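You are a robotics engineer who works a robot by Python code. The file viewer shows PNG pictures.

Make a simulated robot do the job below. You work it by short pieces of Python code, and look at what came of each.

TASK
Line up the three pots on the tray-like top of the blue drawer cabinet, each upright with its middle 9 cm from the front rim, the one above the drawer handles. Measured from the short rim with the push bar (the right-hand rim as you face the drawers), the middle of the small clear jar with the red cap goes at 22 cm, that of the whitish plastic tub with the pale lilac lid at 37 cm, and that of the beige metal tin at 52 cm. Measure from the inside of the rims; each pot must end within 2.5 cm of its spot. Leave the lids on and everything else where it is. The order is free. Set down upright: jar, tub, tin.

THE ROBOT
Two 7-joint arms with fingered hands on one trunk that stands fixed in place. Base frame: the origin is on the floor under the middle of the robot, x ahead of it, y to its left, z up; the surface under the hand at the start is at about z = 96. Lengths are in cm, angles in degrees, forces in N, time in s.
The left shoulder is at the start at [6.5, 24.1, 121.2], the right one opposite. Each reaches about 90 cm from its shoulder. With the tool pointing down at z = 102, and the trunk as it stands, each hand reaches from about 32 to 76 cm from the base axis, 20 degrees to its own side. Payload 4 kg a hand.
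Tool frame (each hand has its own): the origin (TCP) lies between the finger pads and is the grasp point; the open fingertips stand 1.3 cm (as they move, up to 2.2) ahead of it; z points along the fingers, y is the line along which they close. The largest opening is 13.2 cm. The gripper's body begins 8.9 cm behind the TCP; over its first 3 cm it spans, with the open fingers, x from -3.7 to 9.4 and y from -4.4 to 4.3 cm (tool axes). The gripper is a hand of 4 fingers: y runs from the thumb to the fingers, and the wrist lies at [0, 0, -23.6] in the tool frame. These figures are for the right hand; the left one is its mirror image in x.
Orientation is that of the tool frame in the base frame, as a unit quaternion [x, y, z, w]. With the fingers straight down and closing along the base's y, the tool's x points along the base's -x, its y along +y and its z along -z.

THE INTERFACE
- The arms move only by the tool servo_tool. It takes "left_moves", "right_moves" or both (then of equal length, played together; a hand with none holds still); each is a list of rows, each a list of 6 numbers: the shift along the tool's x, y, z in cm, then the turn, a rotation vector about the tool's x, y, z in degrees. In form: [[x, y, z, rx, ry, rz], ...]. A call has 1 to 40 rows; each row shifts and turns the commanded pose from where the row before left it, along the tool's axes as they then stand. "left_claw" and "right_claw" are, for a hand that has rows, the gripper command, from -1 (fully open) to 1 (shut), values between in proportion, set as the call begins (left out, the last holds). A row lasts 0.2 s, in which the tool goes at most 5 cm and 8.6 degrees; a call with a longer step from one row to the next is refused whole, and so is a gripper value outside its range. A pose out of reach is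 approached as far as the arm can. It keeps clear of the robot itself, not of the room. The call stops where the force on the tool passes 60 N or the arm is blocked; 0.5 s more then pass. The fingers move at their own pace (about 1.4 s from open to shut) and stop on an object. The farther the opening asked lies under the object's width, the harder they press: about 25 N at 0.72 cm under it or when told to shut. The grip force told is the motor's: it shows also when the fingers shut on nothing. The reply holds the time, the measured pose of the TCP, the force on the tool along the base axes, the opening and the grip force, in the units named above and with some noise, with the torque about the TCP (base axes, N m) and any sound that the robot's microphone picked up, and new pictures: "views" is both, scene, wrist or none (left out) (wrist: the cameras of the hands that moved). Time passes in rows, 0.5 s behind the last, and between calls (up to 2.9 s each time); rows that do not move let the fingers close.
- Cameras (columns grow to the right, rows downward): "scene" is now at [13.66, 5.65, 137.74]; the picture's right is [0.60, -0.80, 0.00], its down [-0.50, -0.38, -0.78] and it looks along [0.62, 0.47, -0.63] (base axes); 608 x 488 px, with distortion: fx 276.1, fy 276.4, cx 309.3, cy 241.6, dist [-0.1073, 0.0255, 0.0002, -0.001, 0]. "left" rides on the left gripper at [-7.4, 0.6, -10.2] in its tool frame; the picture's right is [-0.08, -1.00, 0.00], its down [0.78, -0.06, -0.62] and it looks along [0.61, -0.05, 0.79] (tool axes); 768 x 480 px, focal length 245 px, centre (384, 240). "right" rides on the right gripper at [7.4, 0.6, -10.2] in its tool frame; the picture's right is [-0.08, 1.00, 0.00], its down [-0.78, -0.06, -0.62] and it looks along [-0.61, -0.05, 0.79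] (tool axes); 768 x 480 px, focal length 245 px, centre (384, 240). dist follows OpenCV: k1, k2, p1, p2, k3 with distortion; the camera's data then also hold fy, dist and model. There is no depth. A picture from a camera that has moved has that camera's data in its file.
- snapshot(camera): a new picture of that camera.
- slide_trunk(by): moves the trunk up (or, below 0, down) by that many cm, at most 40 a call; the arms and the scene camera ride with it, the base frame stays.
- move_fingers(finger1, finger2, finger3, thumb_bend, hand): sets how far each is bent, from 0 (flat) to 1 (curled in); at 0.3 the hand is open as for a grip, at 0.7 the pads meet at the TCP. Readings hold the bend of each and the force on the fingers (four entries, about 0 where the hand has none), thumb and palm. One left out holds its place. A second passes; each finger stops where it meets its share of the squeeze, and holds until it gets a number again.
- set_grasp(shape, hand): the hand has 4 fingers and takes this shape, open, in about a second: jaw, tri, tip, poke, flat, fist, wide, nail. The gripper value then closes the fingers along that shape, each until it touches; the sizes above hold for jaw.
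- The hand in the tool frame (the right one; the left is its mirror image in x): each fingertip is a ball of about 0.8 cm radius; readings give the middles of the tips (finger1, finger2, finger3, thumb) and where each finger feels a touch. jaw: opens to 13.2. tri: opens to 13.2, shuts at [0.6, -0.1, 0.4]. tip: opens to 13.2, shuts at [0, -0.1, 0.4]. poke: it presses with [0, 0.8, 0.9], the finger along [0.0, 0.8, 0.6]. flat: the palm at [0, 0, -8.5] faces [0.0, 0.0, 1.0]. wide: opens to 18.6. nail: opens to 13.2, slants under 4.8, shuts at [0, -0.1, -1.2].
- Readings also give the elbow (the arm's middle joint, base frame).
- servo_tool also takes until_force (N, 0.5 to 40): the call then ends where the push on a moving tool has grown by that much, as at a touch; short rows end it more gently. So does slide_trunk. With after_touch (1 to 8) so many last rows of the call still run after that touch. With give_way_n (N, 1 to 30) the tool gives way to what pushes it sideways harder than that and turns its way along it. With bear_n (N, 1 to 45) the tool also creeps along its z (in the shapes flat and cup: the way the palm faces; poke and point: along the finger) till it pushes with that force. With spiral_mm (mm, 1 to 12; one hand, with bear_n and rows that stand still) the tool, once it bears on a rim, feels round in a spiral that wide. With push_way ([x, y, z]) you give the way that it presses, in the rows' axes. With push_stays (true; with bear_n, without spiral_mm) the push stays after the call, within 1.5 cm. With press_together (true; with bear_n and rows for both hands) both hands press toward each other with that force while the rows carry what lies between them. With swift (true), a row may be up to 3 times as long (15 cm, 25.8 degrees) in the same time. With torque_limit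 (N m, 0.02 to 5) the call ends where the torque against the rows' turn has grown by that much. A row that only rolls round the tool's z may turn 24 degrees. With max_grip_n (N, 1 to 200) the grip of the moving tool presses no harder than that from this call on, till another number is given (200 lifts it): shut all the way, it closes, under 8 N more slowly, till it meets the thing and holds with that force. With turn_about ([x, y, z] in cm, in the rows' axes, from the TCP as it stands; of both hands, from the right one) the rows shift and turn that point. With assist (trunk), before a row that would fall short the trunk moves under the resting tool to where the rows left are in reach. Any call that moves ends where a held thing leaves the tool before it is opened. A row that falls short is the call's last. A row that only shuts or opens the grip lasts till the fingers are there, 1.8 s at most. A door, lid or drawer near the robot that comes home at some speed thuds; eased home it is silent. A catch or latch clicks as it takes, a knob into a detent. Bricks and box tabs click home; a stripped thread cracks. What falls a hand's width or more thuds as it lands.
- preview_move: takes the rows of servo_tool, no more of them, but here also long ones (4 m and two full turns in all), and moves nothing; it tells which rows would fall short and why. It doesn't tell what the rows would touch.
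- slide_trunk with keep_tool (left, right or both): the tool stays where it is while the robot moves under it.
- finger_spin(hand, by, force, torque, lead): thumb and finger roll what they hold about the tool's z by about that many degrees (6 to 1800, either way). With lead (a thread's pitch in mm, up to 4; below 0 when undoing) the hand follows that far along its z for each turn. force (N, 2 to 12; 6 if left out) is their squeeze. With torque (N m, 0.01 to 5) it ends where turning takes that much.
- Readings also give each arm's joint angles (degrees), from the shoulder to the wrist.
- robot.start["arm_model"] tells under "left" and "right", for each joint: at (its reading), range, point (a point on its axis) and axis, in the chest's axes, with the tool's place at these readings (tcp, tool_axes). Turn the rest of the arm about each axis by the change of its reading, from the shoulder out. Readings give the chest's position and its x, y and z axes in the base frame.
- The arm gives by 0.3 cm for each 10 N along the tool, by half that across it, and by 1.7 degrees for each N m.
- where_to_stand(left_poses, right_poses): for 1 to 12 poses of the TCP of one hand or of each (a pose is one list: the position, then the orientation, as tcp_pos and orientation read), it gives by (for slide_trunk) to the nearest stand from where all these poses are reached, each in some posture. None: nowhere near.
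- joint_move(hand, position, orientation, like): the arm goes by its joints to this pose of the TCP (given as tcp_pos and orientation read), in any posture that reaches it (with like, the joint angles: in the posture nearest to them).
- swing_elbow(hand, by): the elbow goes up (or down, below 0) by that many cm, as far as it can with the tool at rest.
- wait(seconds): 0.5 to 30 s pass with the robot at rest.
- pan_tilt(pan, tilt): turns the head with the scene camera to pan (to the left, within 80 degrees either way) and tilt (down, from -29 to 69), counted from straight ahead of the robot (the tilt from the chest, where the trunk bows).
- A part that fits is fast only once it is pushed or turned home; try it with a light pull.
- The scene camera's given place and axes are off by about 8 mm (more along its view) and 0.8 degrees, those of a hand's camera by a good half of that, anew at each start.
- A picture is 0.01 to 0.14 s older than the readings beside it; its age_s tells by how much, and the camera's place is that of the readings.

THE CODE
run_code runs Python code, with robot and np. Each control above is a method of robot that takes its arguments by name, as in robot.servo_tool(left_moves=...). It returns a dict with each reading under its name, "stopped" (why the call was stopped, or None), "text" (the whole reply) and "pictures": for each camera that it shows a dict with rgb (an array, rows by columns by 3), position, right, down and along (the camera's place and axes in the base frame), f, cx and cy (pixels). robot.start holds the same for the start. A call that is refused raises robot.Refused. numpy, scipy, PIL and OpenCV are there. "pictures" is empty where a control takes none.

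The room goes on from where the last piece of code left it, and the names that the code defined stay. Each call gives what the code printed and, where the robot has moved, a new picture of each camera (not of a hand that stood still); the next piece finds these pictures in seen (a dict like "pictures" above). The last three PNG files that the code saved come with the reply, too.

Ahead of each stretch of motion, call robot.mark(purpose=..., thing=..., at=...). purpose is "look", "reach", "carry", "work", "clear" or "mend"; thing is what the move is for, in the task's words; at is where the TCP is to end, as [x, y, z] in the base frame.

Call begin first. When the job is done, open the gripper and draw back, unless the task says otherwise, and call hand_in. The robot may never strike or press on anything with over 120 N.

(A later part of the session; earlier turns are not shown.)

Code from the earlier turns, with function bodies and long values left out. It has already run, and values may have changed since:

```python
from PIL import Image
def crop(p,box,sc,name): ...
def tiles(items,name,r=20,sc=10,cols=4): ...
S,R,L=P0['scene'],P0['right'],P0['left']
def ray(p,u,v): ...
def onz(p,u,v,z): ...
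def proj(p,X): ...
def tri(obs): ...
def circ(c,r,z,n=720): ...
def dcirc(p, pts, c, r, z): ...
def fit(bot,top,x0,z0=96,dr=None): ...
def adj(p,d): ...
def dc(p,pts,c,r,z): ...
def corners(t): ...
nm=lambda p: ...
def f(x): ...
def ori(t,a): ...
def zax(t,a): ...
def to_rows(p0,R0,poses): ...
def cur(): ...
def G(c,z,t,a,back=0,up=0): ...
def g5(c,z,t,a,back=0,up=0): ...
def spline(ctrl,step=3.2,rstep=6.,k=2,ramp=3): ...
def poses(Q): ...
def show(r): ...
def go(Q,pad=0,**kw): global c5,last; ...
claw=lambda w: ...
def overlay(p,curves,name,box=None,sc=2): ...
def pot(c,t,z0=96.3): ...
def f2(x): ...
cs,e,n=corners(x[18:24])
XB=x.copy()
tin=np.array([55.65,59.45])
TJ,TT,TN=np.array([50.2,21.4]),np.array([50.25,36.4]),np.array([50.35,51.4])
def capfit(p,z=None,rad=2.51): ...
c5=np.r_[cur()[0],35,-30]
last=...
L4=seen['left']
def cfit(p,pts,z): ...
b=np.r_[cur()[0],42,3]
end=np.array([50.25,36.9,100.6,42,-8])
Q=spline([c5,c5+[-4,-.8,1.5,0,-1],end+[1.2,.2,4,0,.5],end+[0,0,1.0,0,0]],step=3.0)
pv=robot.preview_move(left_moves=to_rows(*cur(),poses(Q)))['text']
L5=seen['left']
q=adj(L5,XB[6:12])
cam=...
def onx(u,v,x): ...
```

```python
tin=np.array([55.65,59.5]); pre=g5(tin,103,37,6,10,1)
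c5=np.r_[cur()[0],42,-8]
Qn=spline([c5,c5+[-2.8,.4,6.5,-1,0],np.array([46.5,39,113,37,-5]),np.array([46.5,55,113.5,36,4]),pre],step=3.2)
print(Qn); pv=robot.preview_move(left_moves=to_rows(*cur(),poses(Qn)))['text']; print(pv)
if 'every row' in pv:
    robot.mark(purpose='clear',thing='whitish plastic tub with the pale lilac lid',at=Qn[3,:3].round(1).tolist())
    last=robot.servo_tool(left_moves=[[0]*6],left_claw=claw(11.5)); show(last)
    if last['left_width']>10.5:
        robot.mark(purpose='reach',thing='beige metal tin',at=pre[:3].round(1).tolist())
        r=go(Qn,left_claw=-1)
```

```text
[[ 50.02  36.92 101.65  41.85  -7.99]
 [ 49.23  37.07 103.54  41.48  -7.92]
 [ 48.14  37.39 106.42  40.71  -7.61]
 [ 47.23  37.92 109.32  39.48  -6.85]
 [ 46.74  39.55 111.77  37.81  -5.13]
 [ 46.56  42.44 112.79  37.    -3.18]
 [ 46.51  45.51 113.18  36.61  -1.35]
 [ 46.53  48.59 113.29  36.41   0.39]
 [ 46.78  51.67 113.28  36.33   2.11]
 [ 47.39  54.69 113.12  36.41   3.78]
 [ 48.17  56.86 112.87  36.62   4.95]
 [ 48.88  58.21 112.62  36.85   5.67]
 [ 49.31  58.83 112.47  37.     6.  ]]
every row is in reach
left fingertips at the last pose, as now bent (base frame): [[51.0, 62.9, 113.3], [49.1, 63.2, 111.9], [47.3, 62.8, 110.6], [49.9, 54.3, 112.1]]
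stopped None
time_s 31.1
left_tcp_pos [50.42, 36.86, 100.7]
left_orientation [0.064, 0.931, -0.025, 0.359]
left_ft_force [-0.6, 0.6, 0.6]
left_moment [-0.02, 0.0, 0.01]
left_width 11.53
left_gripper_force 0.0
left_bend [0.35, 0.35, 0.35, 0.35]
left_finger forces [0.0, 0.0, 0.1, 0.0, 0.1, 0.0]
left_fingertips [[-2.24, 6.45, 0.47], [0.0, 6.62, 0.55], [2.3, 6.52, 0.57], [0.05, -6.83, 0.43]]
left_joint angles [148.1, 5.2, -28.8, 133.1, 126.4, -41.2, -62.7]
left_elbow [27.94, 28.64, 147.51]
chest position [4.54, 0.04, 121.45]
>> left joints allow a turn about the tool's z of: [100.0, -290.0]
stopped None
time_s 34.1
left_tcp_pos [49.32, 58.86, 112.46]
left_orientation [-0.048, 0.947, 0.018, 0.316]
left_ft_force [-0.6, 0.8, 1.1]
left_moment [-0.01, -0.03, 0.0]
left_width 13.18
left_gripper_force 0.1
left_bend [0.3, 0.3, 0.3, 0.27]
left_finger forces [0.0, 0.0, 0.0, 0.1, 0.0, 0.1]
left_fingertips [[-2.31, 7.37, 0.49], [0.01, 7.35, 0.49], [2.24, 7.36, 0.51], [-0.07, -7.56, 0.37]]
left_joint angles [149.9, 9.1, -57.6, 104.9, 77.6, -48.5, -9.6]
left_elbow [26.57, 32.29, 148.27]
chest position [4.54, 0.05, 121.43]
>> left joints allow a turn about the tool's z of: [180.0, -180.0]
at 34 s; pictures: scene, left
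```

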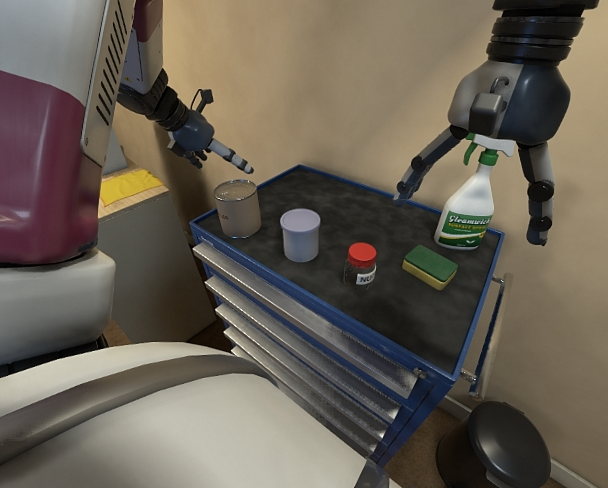

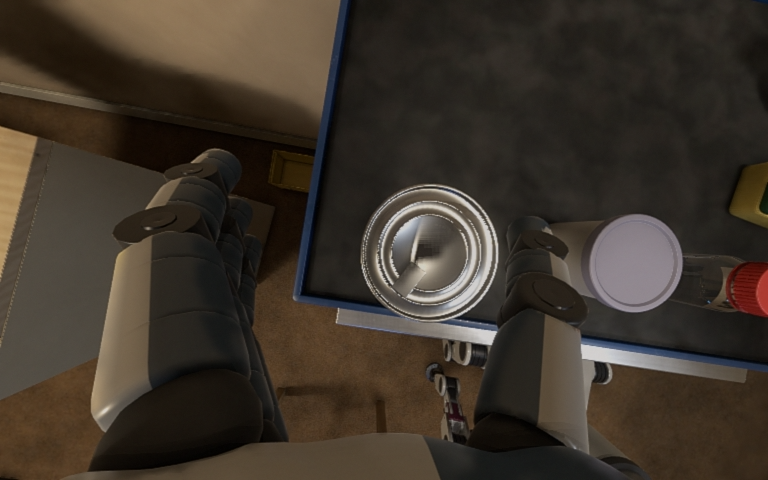

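```python
print(last['text'])
L6=seen['left'];S6=seen['scene']
a=robot.snapshot(camera='left')['pictures']['left']; b=robot.snapshot(camera='scene')['pictures']['scene']
print('diff',np.abs(a['rgb'].astype(int)-L6['rgb'])[180:325,355:505].mean(),np.abs(b['rgb'].astype(int)-S6['rgb'])[175:240,210:265].mean())
L7,S7=a,b
tiles([(L7,430,252),(L7,635,262)],'a.png',r=80,sc=5)
tiles([(S7,238,208),(S7,300,235),(S7,361,265)],'b.png',r=36,sc=7)
```

```text
time_s: 34.1
left_tcp_pos: [49.32, 58.86, 112.46]
left_orientation: [-0.048, 0.947, 0.018, 0.316]
left_ft_force: [-0.6, 0.8, 1.1]
left_moment: [-0.01, -0.03, 0.0]
left_width: 13.18
left_gripper_force: 0.1
left_shape: jaw
left_bend: [0.3, 0.3, 0.3, 0.27]
left_finger forces: [0.0, 0.0, 0.0, 0.1, 0.0, 0.1]
left_fingertips: [[-2.31, 7.37, 0.49], [0.01, 7.35, 0.49], [2.24, 7.36, 0.51], [-0.07, -7.56, 0.37]]
left_joint angles: [149.9, 9.1, -57.6, 104.9, 77.6, -48.5, -9.6]
left_elbow: [26.57, 32.29, 148.27]
right_tcp_pos: [45.41, 7.53, 121.24]
right_orientation: [0.0, 1.0, 0.001, 0.0]
right_ft_force: [-0.2, -0.1, 1.0]
right_moment: [0.03, -0.02, 0.01]
right_width: 13.19
right_gripper_force: 0.0
right_shape: jaw
right_bend: [0.3, 0.3, 0.3, 0.3]
right_finger forces: [0.0, 0.0, 0.1, 0.1, 0.1, 0.0]
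right_fingertips: [[2.3, 7.4, 0.44], [-0.02, 7.39, 0.49], [-2.27, 7.4, 0.55], [0.04, -7.51, 0.42]]
right_joint angles: [151.0, -7.0, 52.3, 77.4, -21.6, -77.5, -35.6]
right_elbow: [26.07, -17.4, 148.94]
left joints allow a turn about the tool's z of: [180.0, -180.0]
trunk travel left (down, up): [-22.6, 12.5]
chest position: [4.54, 0.05, 121.43]
chest axes: [[0.9983, 0.0, -0.0577], [0.0, 1.0, 0.0], [0.0577, 0.0, 0.9983]]
head pan, tilt: [37.0, 39.0]
diff 9.34344827586207 0.8042890442890442
at 34 s; pictures: a.png, b.png
```

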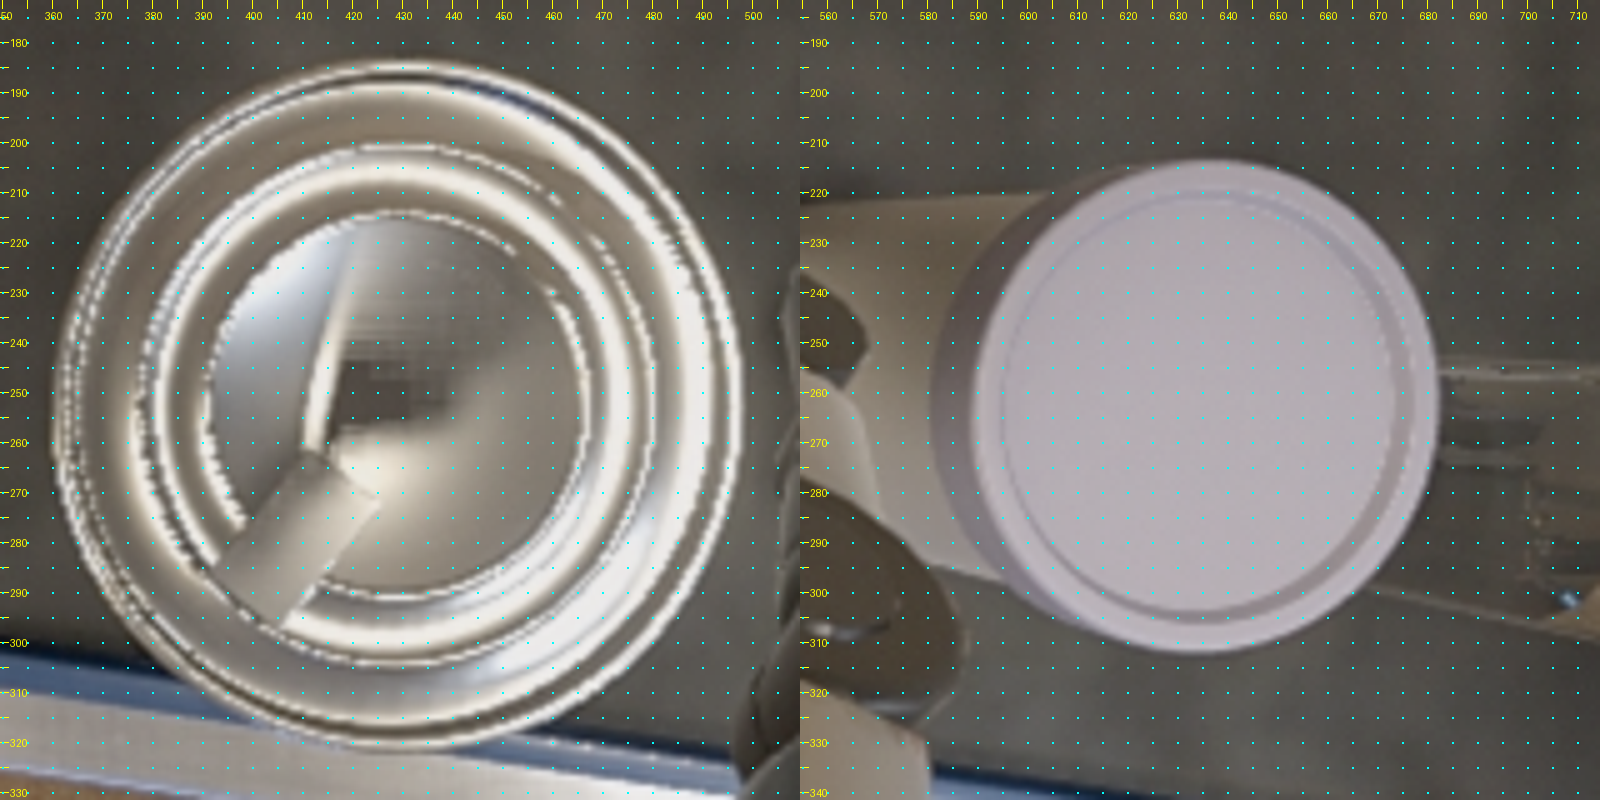

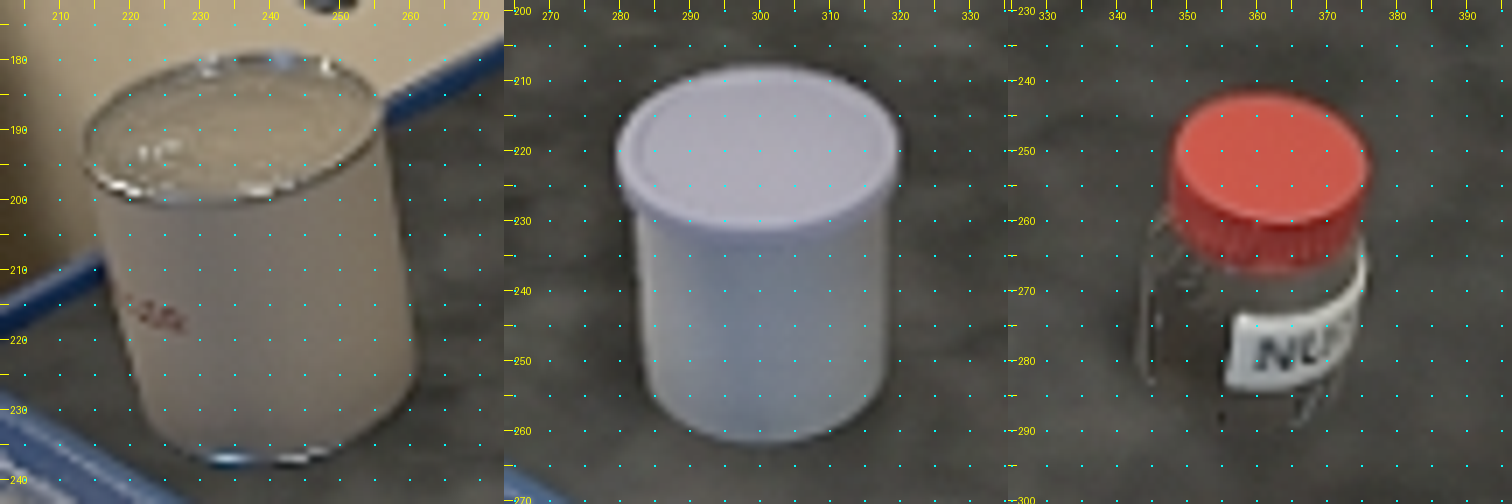

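```python
print('tin L',cfit(L7,[(359.7,252),(430,183.3),(498,252),(430,321.5),(380,204),(478,204)],107.13))
print('tub L',cfit(L7,[(589,264),(637,213.3),(682.5,260),(634,312.3)],105.07))
Sa=adj(S7,XB[:6]); La=adj(L7,XB[6:12])
print('tin tri',tri([(La,429,252.3),(Sa,234.7,189.8)]),'tub tri',tri([(La,635.7,262.7),(Sa,299.7,219.5)]),'jar',onz(Sa,361.8,251,104.46))
tin2=cfit(L7,[(359.7,252),(430,183.3),(498,252),(430,321.5),(380,204),(478,204)],107.13)[0]
overlay(Sa,pot(tin2,XB[25:30])+pot(np.array([50.36,36.55]),XB[30:35])+pot(np.array([50.05,21.45]),XB[35:40]),'a.png',box=(180,150,420,320),sc=6)
print(onz(La,300,296,97.3))
```

```text
tin L (array([48.51, 54.78]), np.float64(5.084312820298927))
tub L (array([50.35, 36.54]), np.float64(4.219331697892099))
tin tri (array([ 48.58,  54.74, 106.85]), [0.06, 0.06]) tub tri (array([ 50.38,  36.48, 104.97]), [0.0, 0.0]) jar [ 49.98  21.39 104.46]
[41.15 65.98 97.3 ]
at 34 s; pictures: a.png
```

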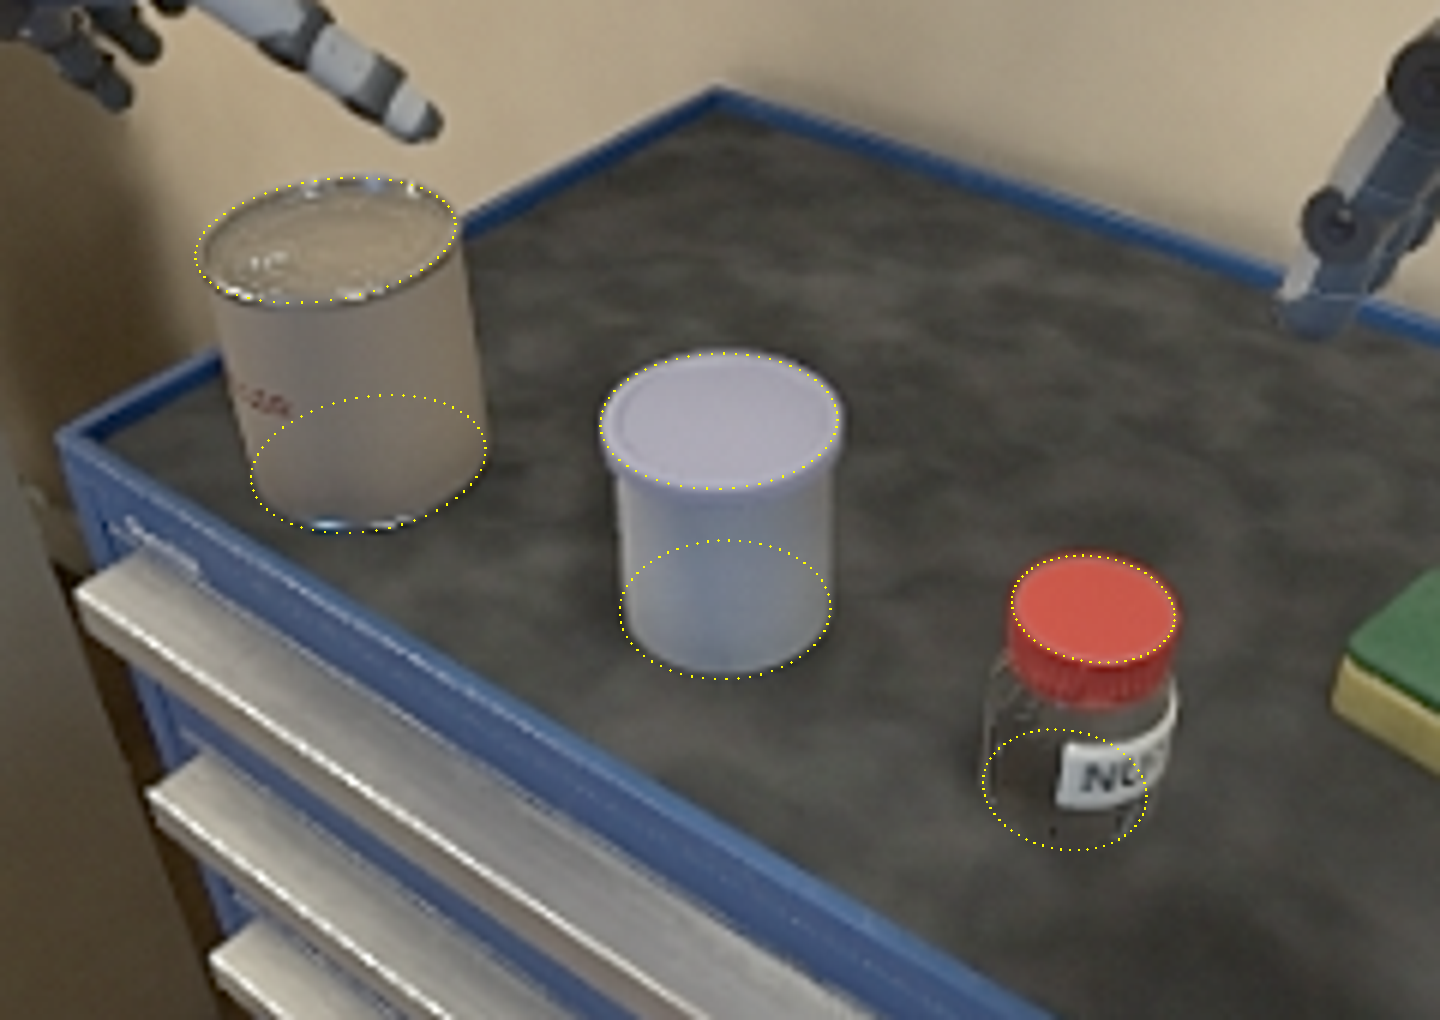

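```python
tin=np.array([48.55,54.8]); g=g5(tin+[0,.1],103,37,3)
pre=g+[-1.8,-.05,6.3,0,0]
Q=spline([c5,np.array([46.8,55.2,112.6,37,3.5]),pre],step=2.4,ramp=2); print(Q,g)
pv=robot.preview_move(left_moves=to_rows(*cur(),poses(list(Q)+[g])))['text']; print(pv)
if 'every row' in pv:
    robot.mark(purpose='reach',thing='beige metal tin',at=g[:3].round(1).tolist())
    r=go(Q)
```

```text
[[ 48.8   58.1  112.46  37.     5.5 ]
 [ 47.8   56.68 112.19  37.     4.48]
 [ 46.9   55.44 111.33  37.     3.56]
 [ 46.5   54.95 110.35  37.     3.13]
 [ 46.39  54.83 109.78  37.     3.  ]] [ 48.19  54.88 103.48  37.     3.  ]
every row is in reach
left fingertips at the last pose, as now bent (base frame): [[49.8, 62.4, 104.4], [48.0, 62.3, 103.0], [46.2, 62.2, 101.6], [48.7, 47.3, 103.1]]
stopped None
time_s 35.5
left_tcp_pos [46.1, 54.79, 109.75]
left_orientation [-0.027, 0.948, 0.006, 0.316]
left_ft_force [0.2, 0.4, 0.1]
left_moment [0.02, 0.03, 0.01]
left_width 13.18
left_gripper_force 0.1
left_bend [0.3, 0.3, 0.3, 0.27]
left_finger forces [0.1, 0.0, 0.0, 0.0, 0.0, 0.1]
left_fingertips [[-2.31, 7.37, 0.49], [0.01, 7.35, 0.49], [2.24, 7.36, 0.51], [-0.07, -7.56, 0.37]]
left_joint angles [153.4, 8.0, -55.6, 116.2, 82.9, -45.6, -21.7]
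left_elbow [24.92, 31.57, 149.52]
chest position [4.53, 0.04, 121.47]
>> left joints allow a turn about the tool's z of: [160.0, -190.0]
at 36 s; pictures: scene, left
```

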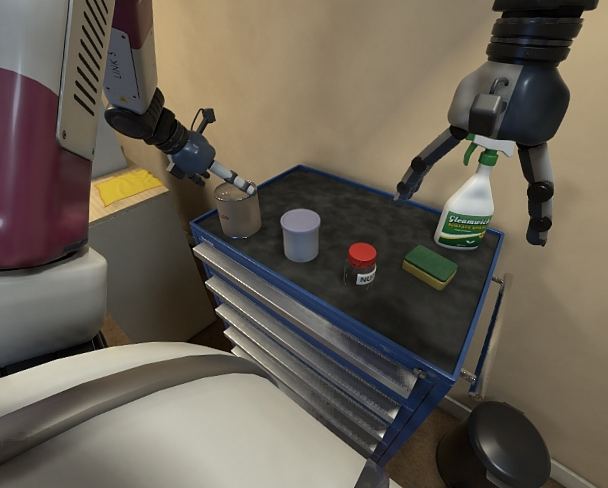

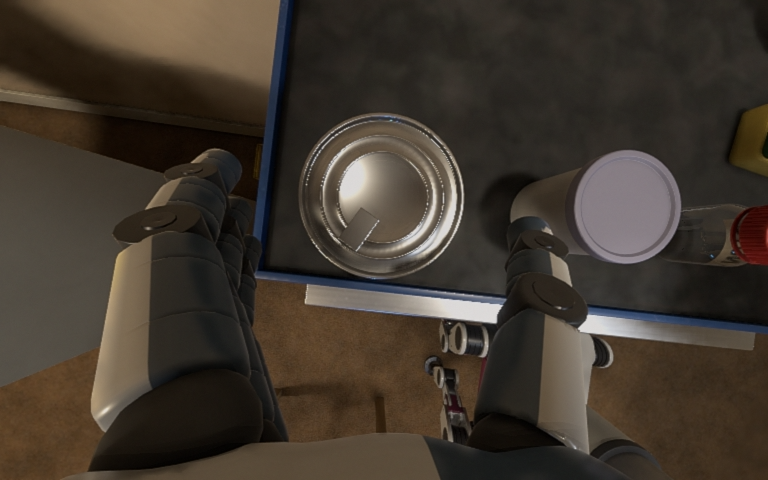

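```python
L8=seen['left']; c,rr=cfit(L8,[(298,194),(382,112),(464,196),(381,280)],107.05); print(c,rr)
if np.linalg.norm(c-tin)<0.5:
    g=g5(c+[0,-.05],103.1,37,3)
    robot.mark(purpose='reach',thing='beige metal tin',at=g[:3].round(1).tolist())
    r=go(spline([c5,g],step=1.6,ramp=2),until_force=6)
    if not r['stopped']:
        last=robot.servo_tool(left_moves=[[0]*6],left_claw=1,max_grip_n=24); show(last)
```

```text
[48.44 54.64] 5.131076263533635
stopped None
time_s 38.6
left_tcp_pos [48.31, 54.54, 103.56]
left_orientation [-0.022, 0.947, 0.006, 0.319]
left_ft_force [1.0, 0.5, 0.3]
left_moment [0.03, 0.01, 0.02]
left_width 13.18
left_gripper_force 0.1
left_bend [0.3, 0.3, 0.3, 0.27]
left_finger forces [0.1, 0.0, 0.0, 0.1, 0.0, 0.1]
left_fingertips [[-2.31, 7.37, 0.49], [0.01, 7.35, 0.49], [2.24, 7.36, 0.51], [-0.07, -7.56, 0.37]]
left_joint angles [147.5, 13.8, -48.9, 115.3, 94.2, -41.2, -32.9]
left_elbow [27.66, 34.34, 146.9]
chest position [4.55, 0.03, 121.44]
>> left joints allow a turn about the tool's z of: [140.0, -200.0]
stopped None
time_s 41.5
left_tcp_pos [48.31, 54.59, 103.61]
left_orientation [-0.022, 0.947, 0.006, 0.319]
left_ft_force [-0.8, 1.1, 0.5]
left_moment [-0.07, -0.01, -0.09]
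left_width 9.41
left_gripper_force 24.0
left_bend [0.42, 0.4, 0.41, 0.43]
left_finger forces [7.7, 6.9, 7.3, 0.1, 21.3, 0.0]
left_fingertips [[-2.18, 5.38, 0.49], [-0.02, 5.83, 0.59], [2.29, 5.62, 0.51], [0.04, -5.27, 0.38]]
left_joint angles [147.6, 13.8, -49.0, 115.2, 93.9, -41.3, -32.6]
left_elbow [27.66, 34.34, 146.9]
chest position [4.54, 0.05, 121.44]
>> left joints allow a turn about the tool's z of: [140.0, -200.0]
at 42 s; pictures: scene, left
```

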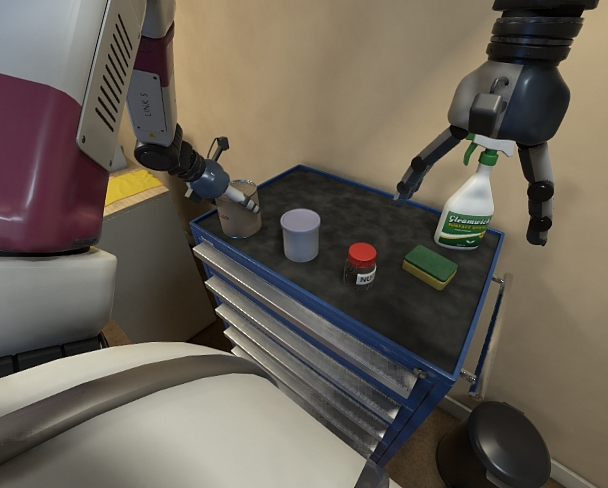

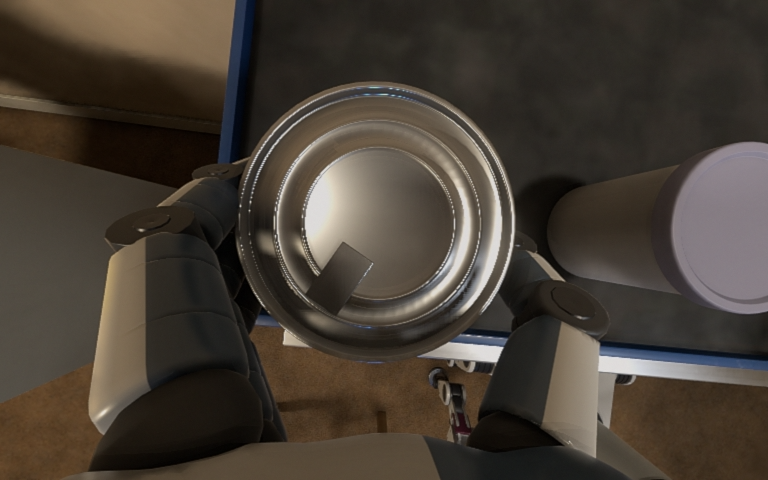

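```python
L9=seen['left']; c,rr=cfit(L9,[(236,221),(376,81),(515,222),(376,362)],107.0); print(c,rr)
b=np.r_[cur()[0],37,3]; TN=np.array([50.3,51.55])
end=b.copy(); end[:2]+=TN-c; print(end)
robot.mark(purpose='carry',thing='beige metal tin',at=end[:3].round(1).tolist())
r=go(spline([b,b+[0,0,2.4,0,0],end+[0,0,2.4,0,0],end+[0,0,1.0,0,0]],step=1.2,ramp=2))
if not r['stopped'] and r['left_gripper_force']>15:
    r=go(np.array([end+[0,0,dz,0,0] for dz in (.7,.45,.2,0,-.2,-.4,-.6,-.8)]),until_force=max(3,min(8,-r['left_ft_force'][2])))
```

```text
[48.7  54.69] 5.157844240299618
[ 49.91  51.45 103.61  37.     3.  ]
stopped None
time_s 43.4
left_tcp_pos [49.83, 51.49, 104.5]
left_orientation [-0.025, 0.948, 0.01, 0.316]
left_ft_force [0.1, 0.0, -4.5]
left_moment [0.0, 0.01, -0.02]
left_width 9.33
left_gripper_force 23.9
left_bend [0.42, 0.4, 0.41, 0.43]
left_finger forces [7.2, 6.6, 7.5, 0.0, 21.7, 0.0]
left_fingertips [[-2.18, 5.38, 0.49], [-0.02, 5.83, 0.59], [2.27, 5.59, 0.62], [0.04, -5.27, 0.38]]
left_joint angles [147.8, 8.6, -46.1, 117.5, 96.4, -39.3, -30.0]
left_elbow [27.56, 31.34, 147.36]
chest position [4.57, 0.08, 121.45]
>> left joints allow a turn about the tool's z of: [150.0, -200.0]
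stopped stopped in row 7 (left hand): the force on the tool changed by as much as was asked; the commanded pose now lies on the row's line, as far along as the tool got
time_s 45.2
left_tcp_pos [50.05, 51.36, 103.69]
left_orientation [-0.025, 0.948, 0.01, 0.316]
left_ft_force [-0.7, -0.6, -4.4]
left_moment [-0.07, 0.02, -0.04]
left_width 9.34
left_gripper_force 24.0
left_bend [0.42, 0.4, 0.41, 0.43]
left_finger forces [7.5, 6.6, 7.6, 0.1, 21.9, 0.0]
left_fingertips [[-2.18, 5.38, 0.49], [-0.02, 5.83, 0.59], [2.25, 5.5, 0.51], [0.04, -5.27, 0.38]]
left_joint angles [147.0, 9.3, -45.3, 117.4, 97.8, -39.0, -31.4]
left_elbow [28.04, 31.82, 146.96]
chest position [4.57, 0.07, 121.44]
>> left joints allow a turn about the tool's z of: [150.0, -200.0]
>> stopped in row 7 (left hand): the force on the tool changed by as much as was asked; the commanded pose now lies on the row's line, as far along as the tool got
at 45 s; pictures: scene, left
```

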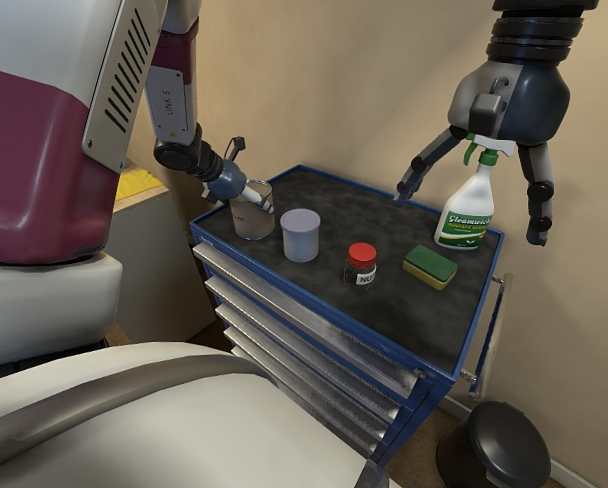

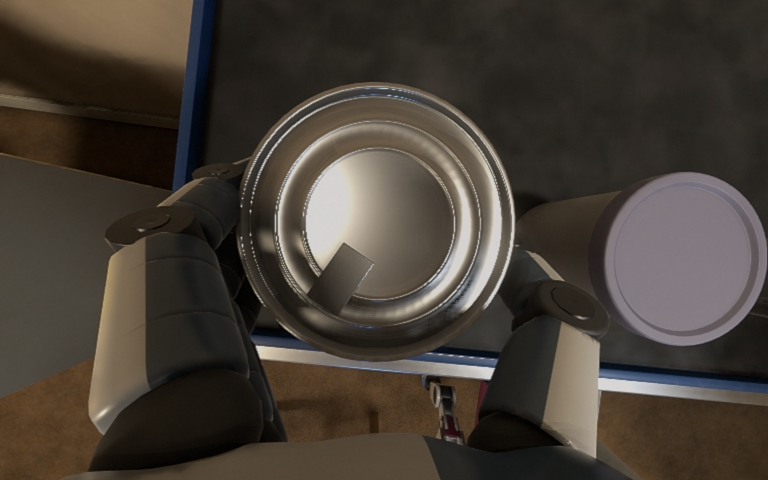

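```python
b=np.r_[cur()[0],37,3]
r=go(np.array([b+[0,0,-.15,0,0]]))
fin=b+[-6.5,1,15,-4,0]
Q=spline([c5,c5+[-2.5,0,6,0,0],fin],step=3.0)
pv=robot.preview_move(left_moves=to_rows(*cur(),poses(Q)))['text']; print(pv)
if 'every row' in pv:
    robot.mark(purpose='clear',thing='beige metal tin',at=fin[:3].round(1).tolist())
    last=robot.servo_tool(left_moves=[[0]*6],left_claw=-1); show(last)
    if last['left_width']>12: r=go(Q)
```

```text
stopped None
time_s 45.5
left_tcp_pos [50.09, 51.38, 103.67]
left_orientation [-0.025, 0.948, 0.011, 0.316]
left_ft_force [-0.7, 0.3, -0.8]
left_moment [-0.15, 0.03, -0.05]
left_width 9.34
left_gripper_force 23.8
left_bend [0.42, 0.4, 0.41, 0.43]
left_finger forces [7.8, 6.7, 7.7, 0.0, 21.7, 0.0]
left_fingertips [[-2.18, 5.38, 0.49], [-0.02, 5.83, 0.59], [2.25, 5.5, 0.51], [0.04, -5.27, 0.38]]
left_joint angles [146.9, 9.4, -45.3, 117.3, 97.9, -39.0, -31.5]
left_elbow [28.04, 32.21, 147.2]
chest position [4.55, 0.05, 121.46]
>> left joints allow a turn about the tool's z of: [150.0, -200.0]
every row is in reach
left fingertips at the last pose, as now bent (base frame): [[45.3, 58.0, 119.3], [43.4, 58.3, 117.9], [41.4, 57.9, 116.7], [43.9, 47.2, 118.2]]
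stopped None
time_s 47.3
left_tcp_pos [50.07, 51.37, 103.66]
left_orientation [-0.025, 0.948, 0.011, 0.317]
left_ft_force [0.4, 0.0, -0.6]
left_moment [0.0, 0.02, -0.02]
left_width 13.19
left_gripper_force 0.1
left_bend [0.3, 0.3, 0.3, 0.3]
left_finger forces [0.0, 0.1, 0.0, 0.0, 0.0, 0.0]
left_fingertips [[-2.34, 7.45, 0.53], [-0.05, 7.29, 0.48], [2.29, 7.49, 0.47], [-0.06, -7.54, 0.37]]
left_joint angles [147.0, 9.4, -45.2, 117.4, 98.2, -38.8, -31.9]
left_elbow [28.04, 32.21, 147.2]
chest position [4.55, 0.04, 121.45]
>> left joints allow a turn about the tool's z of: [150.0, -200.0]
stopped None
time_s 49.6
left_tcp_pos [43.26, 52.51, 118.54]
left_orientation [-0.026, 0.957, 0.005, 0.287]
left_ft_force [0.3, -0.4, 0.1]
left_moment [0.0, -0.02, 0.01]
left_width 13.18
left_gripper_force 0.1
left_bend [0.3, 0.3, 0.3, 0.28]
left_finger forces [0.0, 0.0, 0.0, 0.1, 0.0, 0.0]
left_fingertips [[-2.34, 7.45, 0.53], [-0.01, 7.44, 0.57], [2.29, 7.49, 0.47], [-0.06, -7.63, 0.39]]
left_joint angles [157.5, -4.3, -64.3, 115.7, 68.5, -56.9, -5.4]
left_elbow [22.75, 24.24, 151.69]
chest position [4.44, 0.06, 121.56]
>> left joints allow a turn about the tool's z of: [170.0, -180.0]
at 50 s; pictures: scene, left
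```

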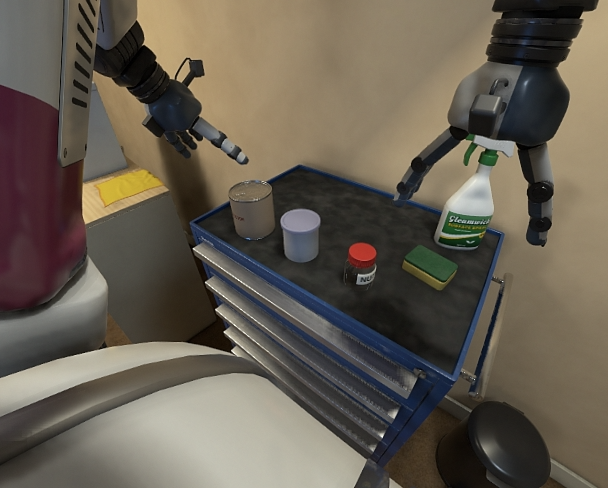

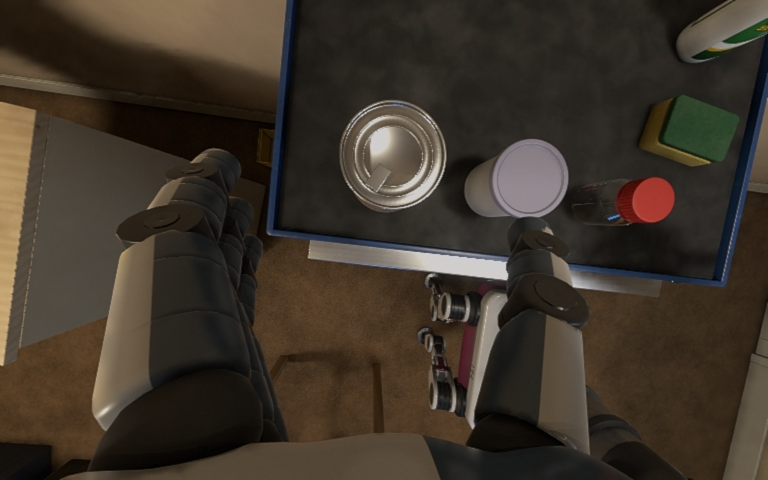

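```python
LF=robot.snapshot(camera='left')['pictures']['left']; SF=robot.snapshot(camera='scene')['pictures']['scene']; q=adj(LF,XB[6:12])
fr=onz(q,721.5,281,97.3)[:2]; fl=onz(q,273,230.5,97.3)[:2]; nn=(fl-fr)/np.linalg.norm(fl-fr); ee=np.array([nn[1],-nn[0]]); print(fr,fl)
out={}
for k,u,v,z in [('jar',653,200,104.46),('tub',531.5,178.5,105.05),('tin',393,154.5,107.05)]:
    c=onz(q,u,v,z)[:2]; out[k]=c; print(k,c,'front %.1f  bar side %.1f'%((c-fr)@ee,(c-fr)@nn))
overlay(q,pot(out['jar'],XB[35:40])+pot(out['tub'],XB[30:35])+pot(out['tin'],XB[25:30])+[np.linspace(np.r_[fr,97.3],np.r_[fl,97.3],150)],'a.png',box=(250,60,768,310),sc=3)
Image.fromarray(np.hstack([S['rgb'][120:400,170:530],SF['rgb'][120:400,170:530]])).resize((1440,560),Image.BICUBIC).save('b.png')
```

```text
[41.03 -0.62] [41.12 65.84]
jar [49.98 21.34] front 8.9  bar side 22.0
tub [50.43 36.31] front 9.3  bar side 36.9
tin [50.45 51.55] front 9.3  bar side 52.2
at 50 s; pictures: a.png, b.png
```

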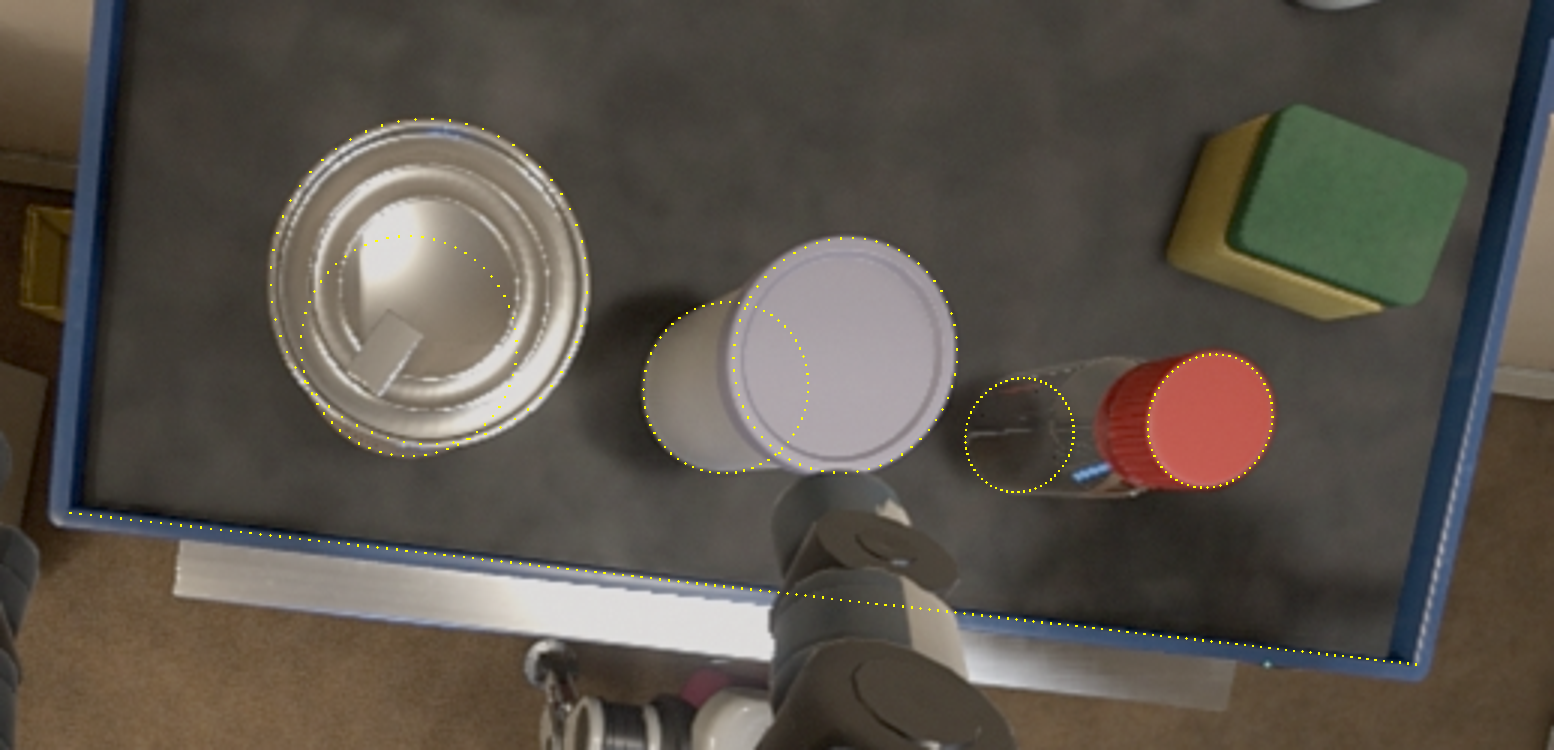

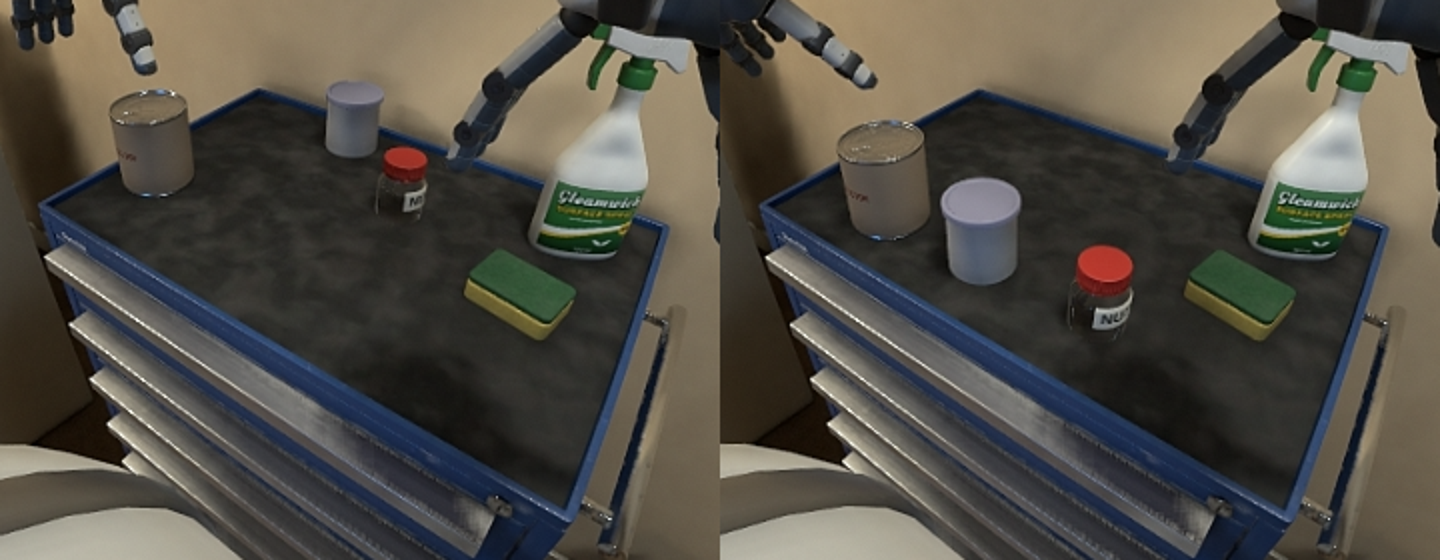

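Request:
hand_in()

```text
Handed in.
```

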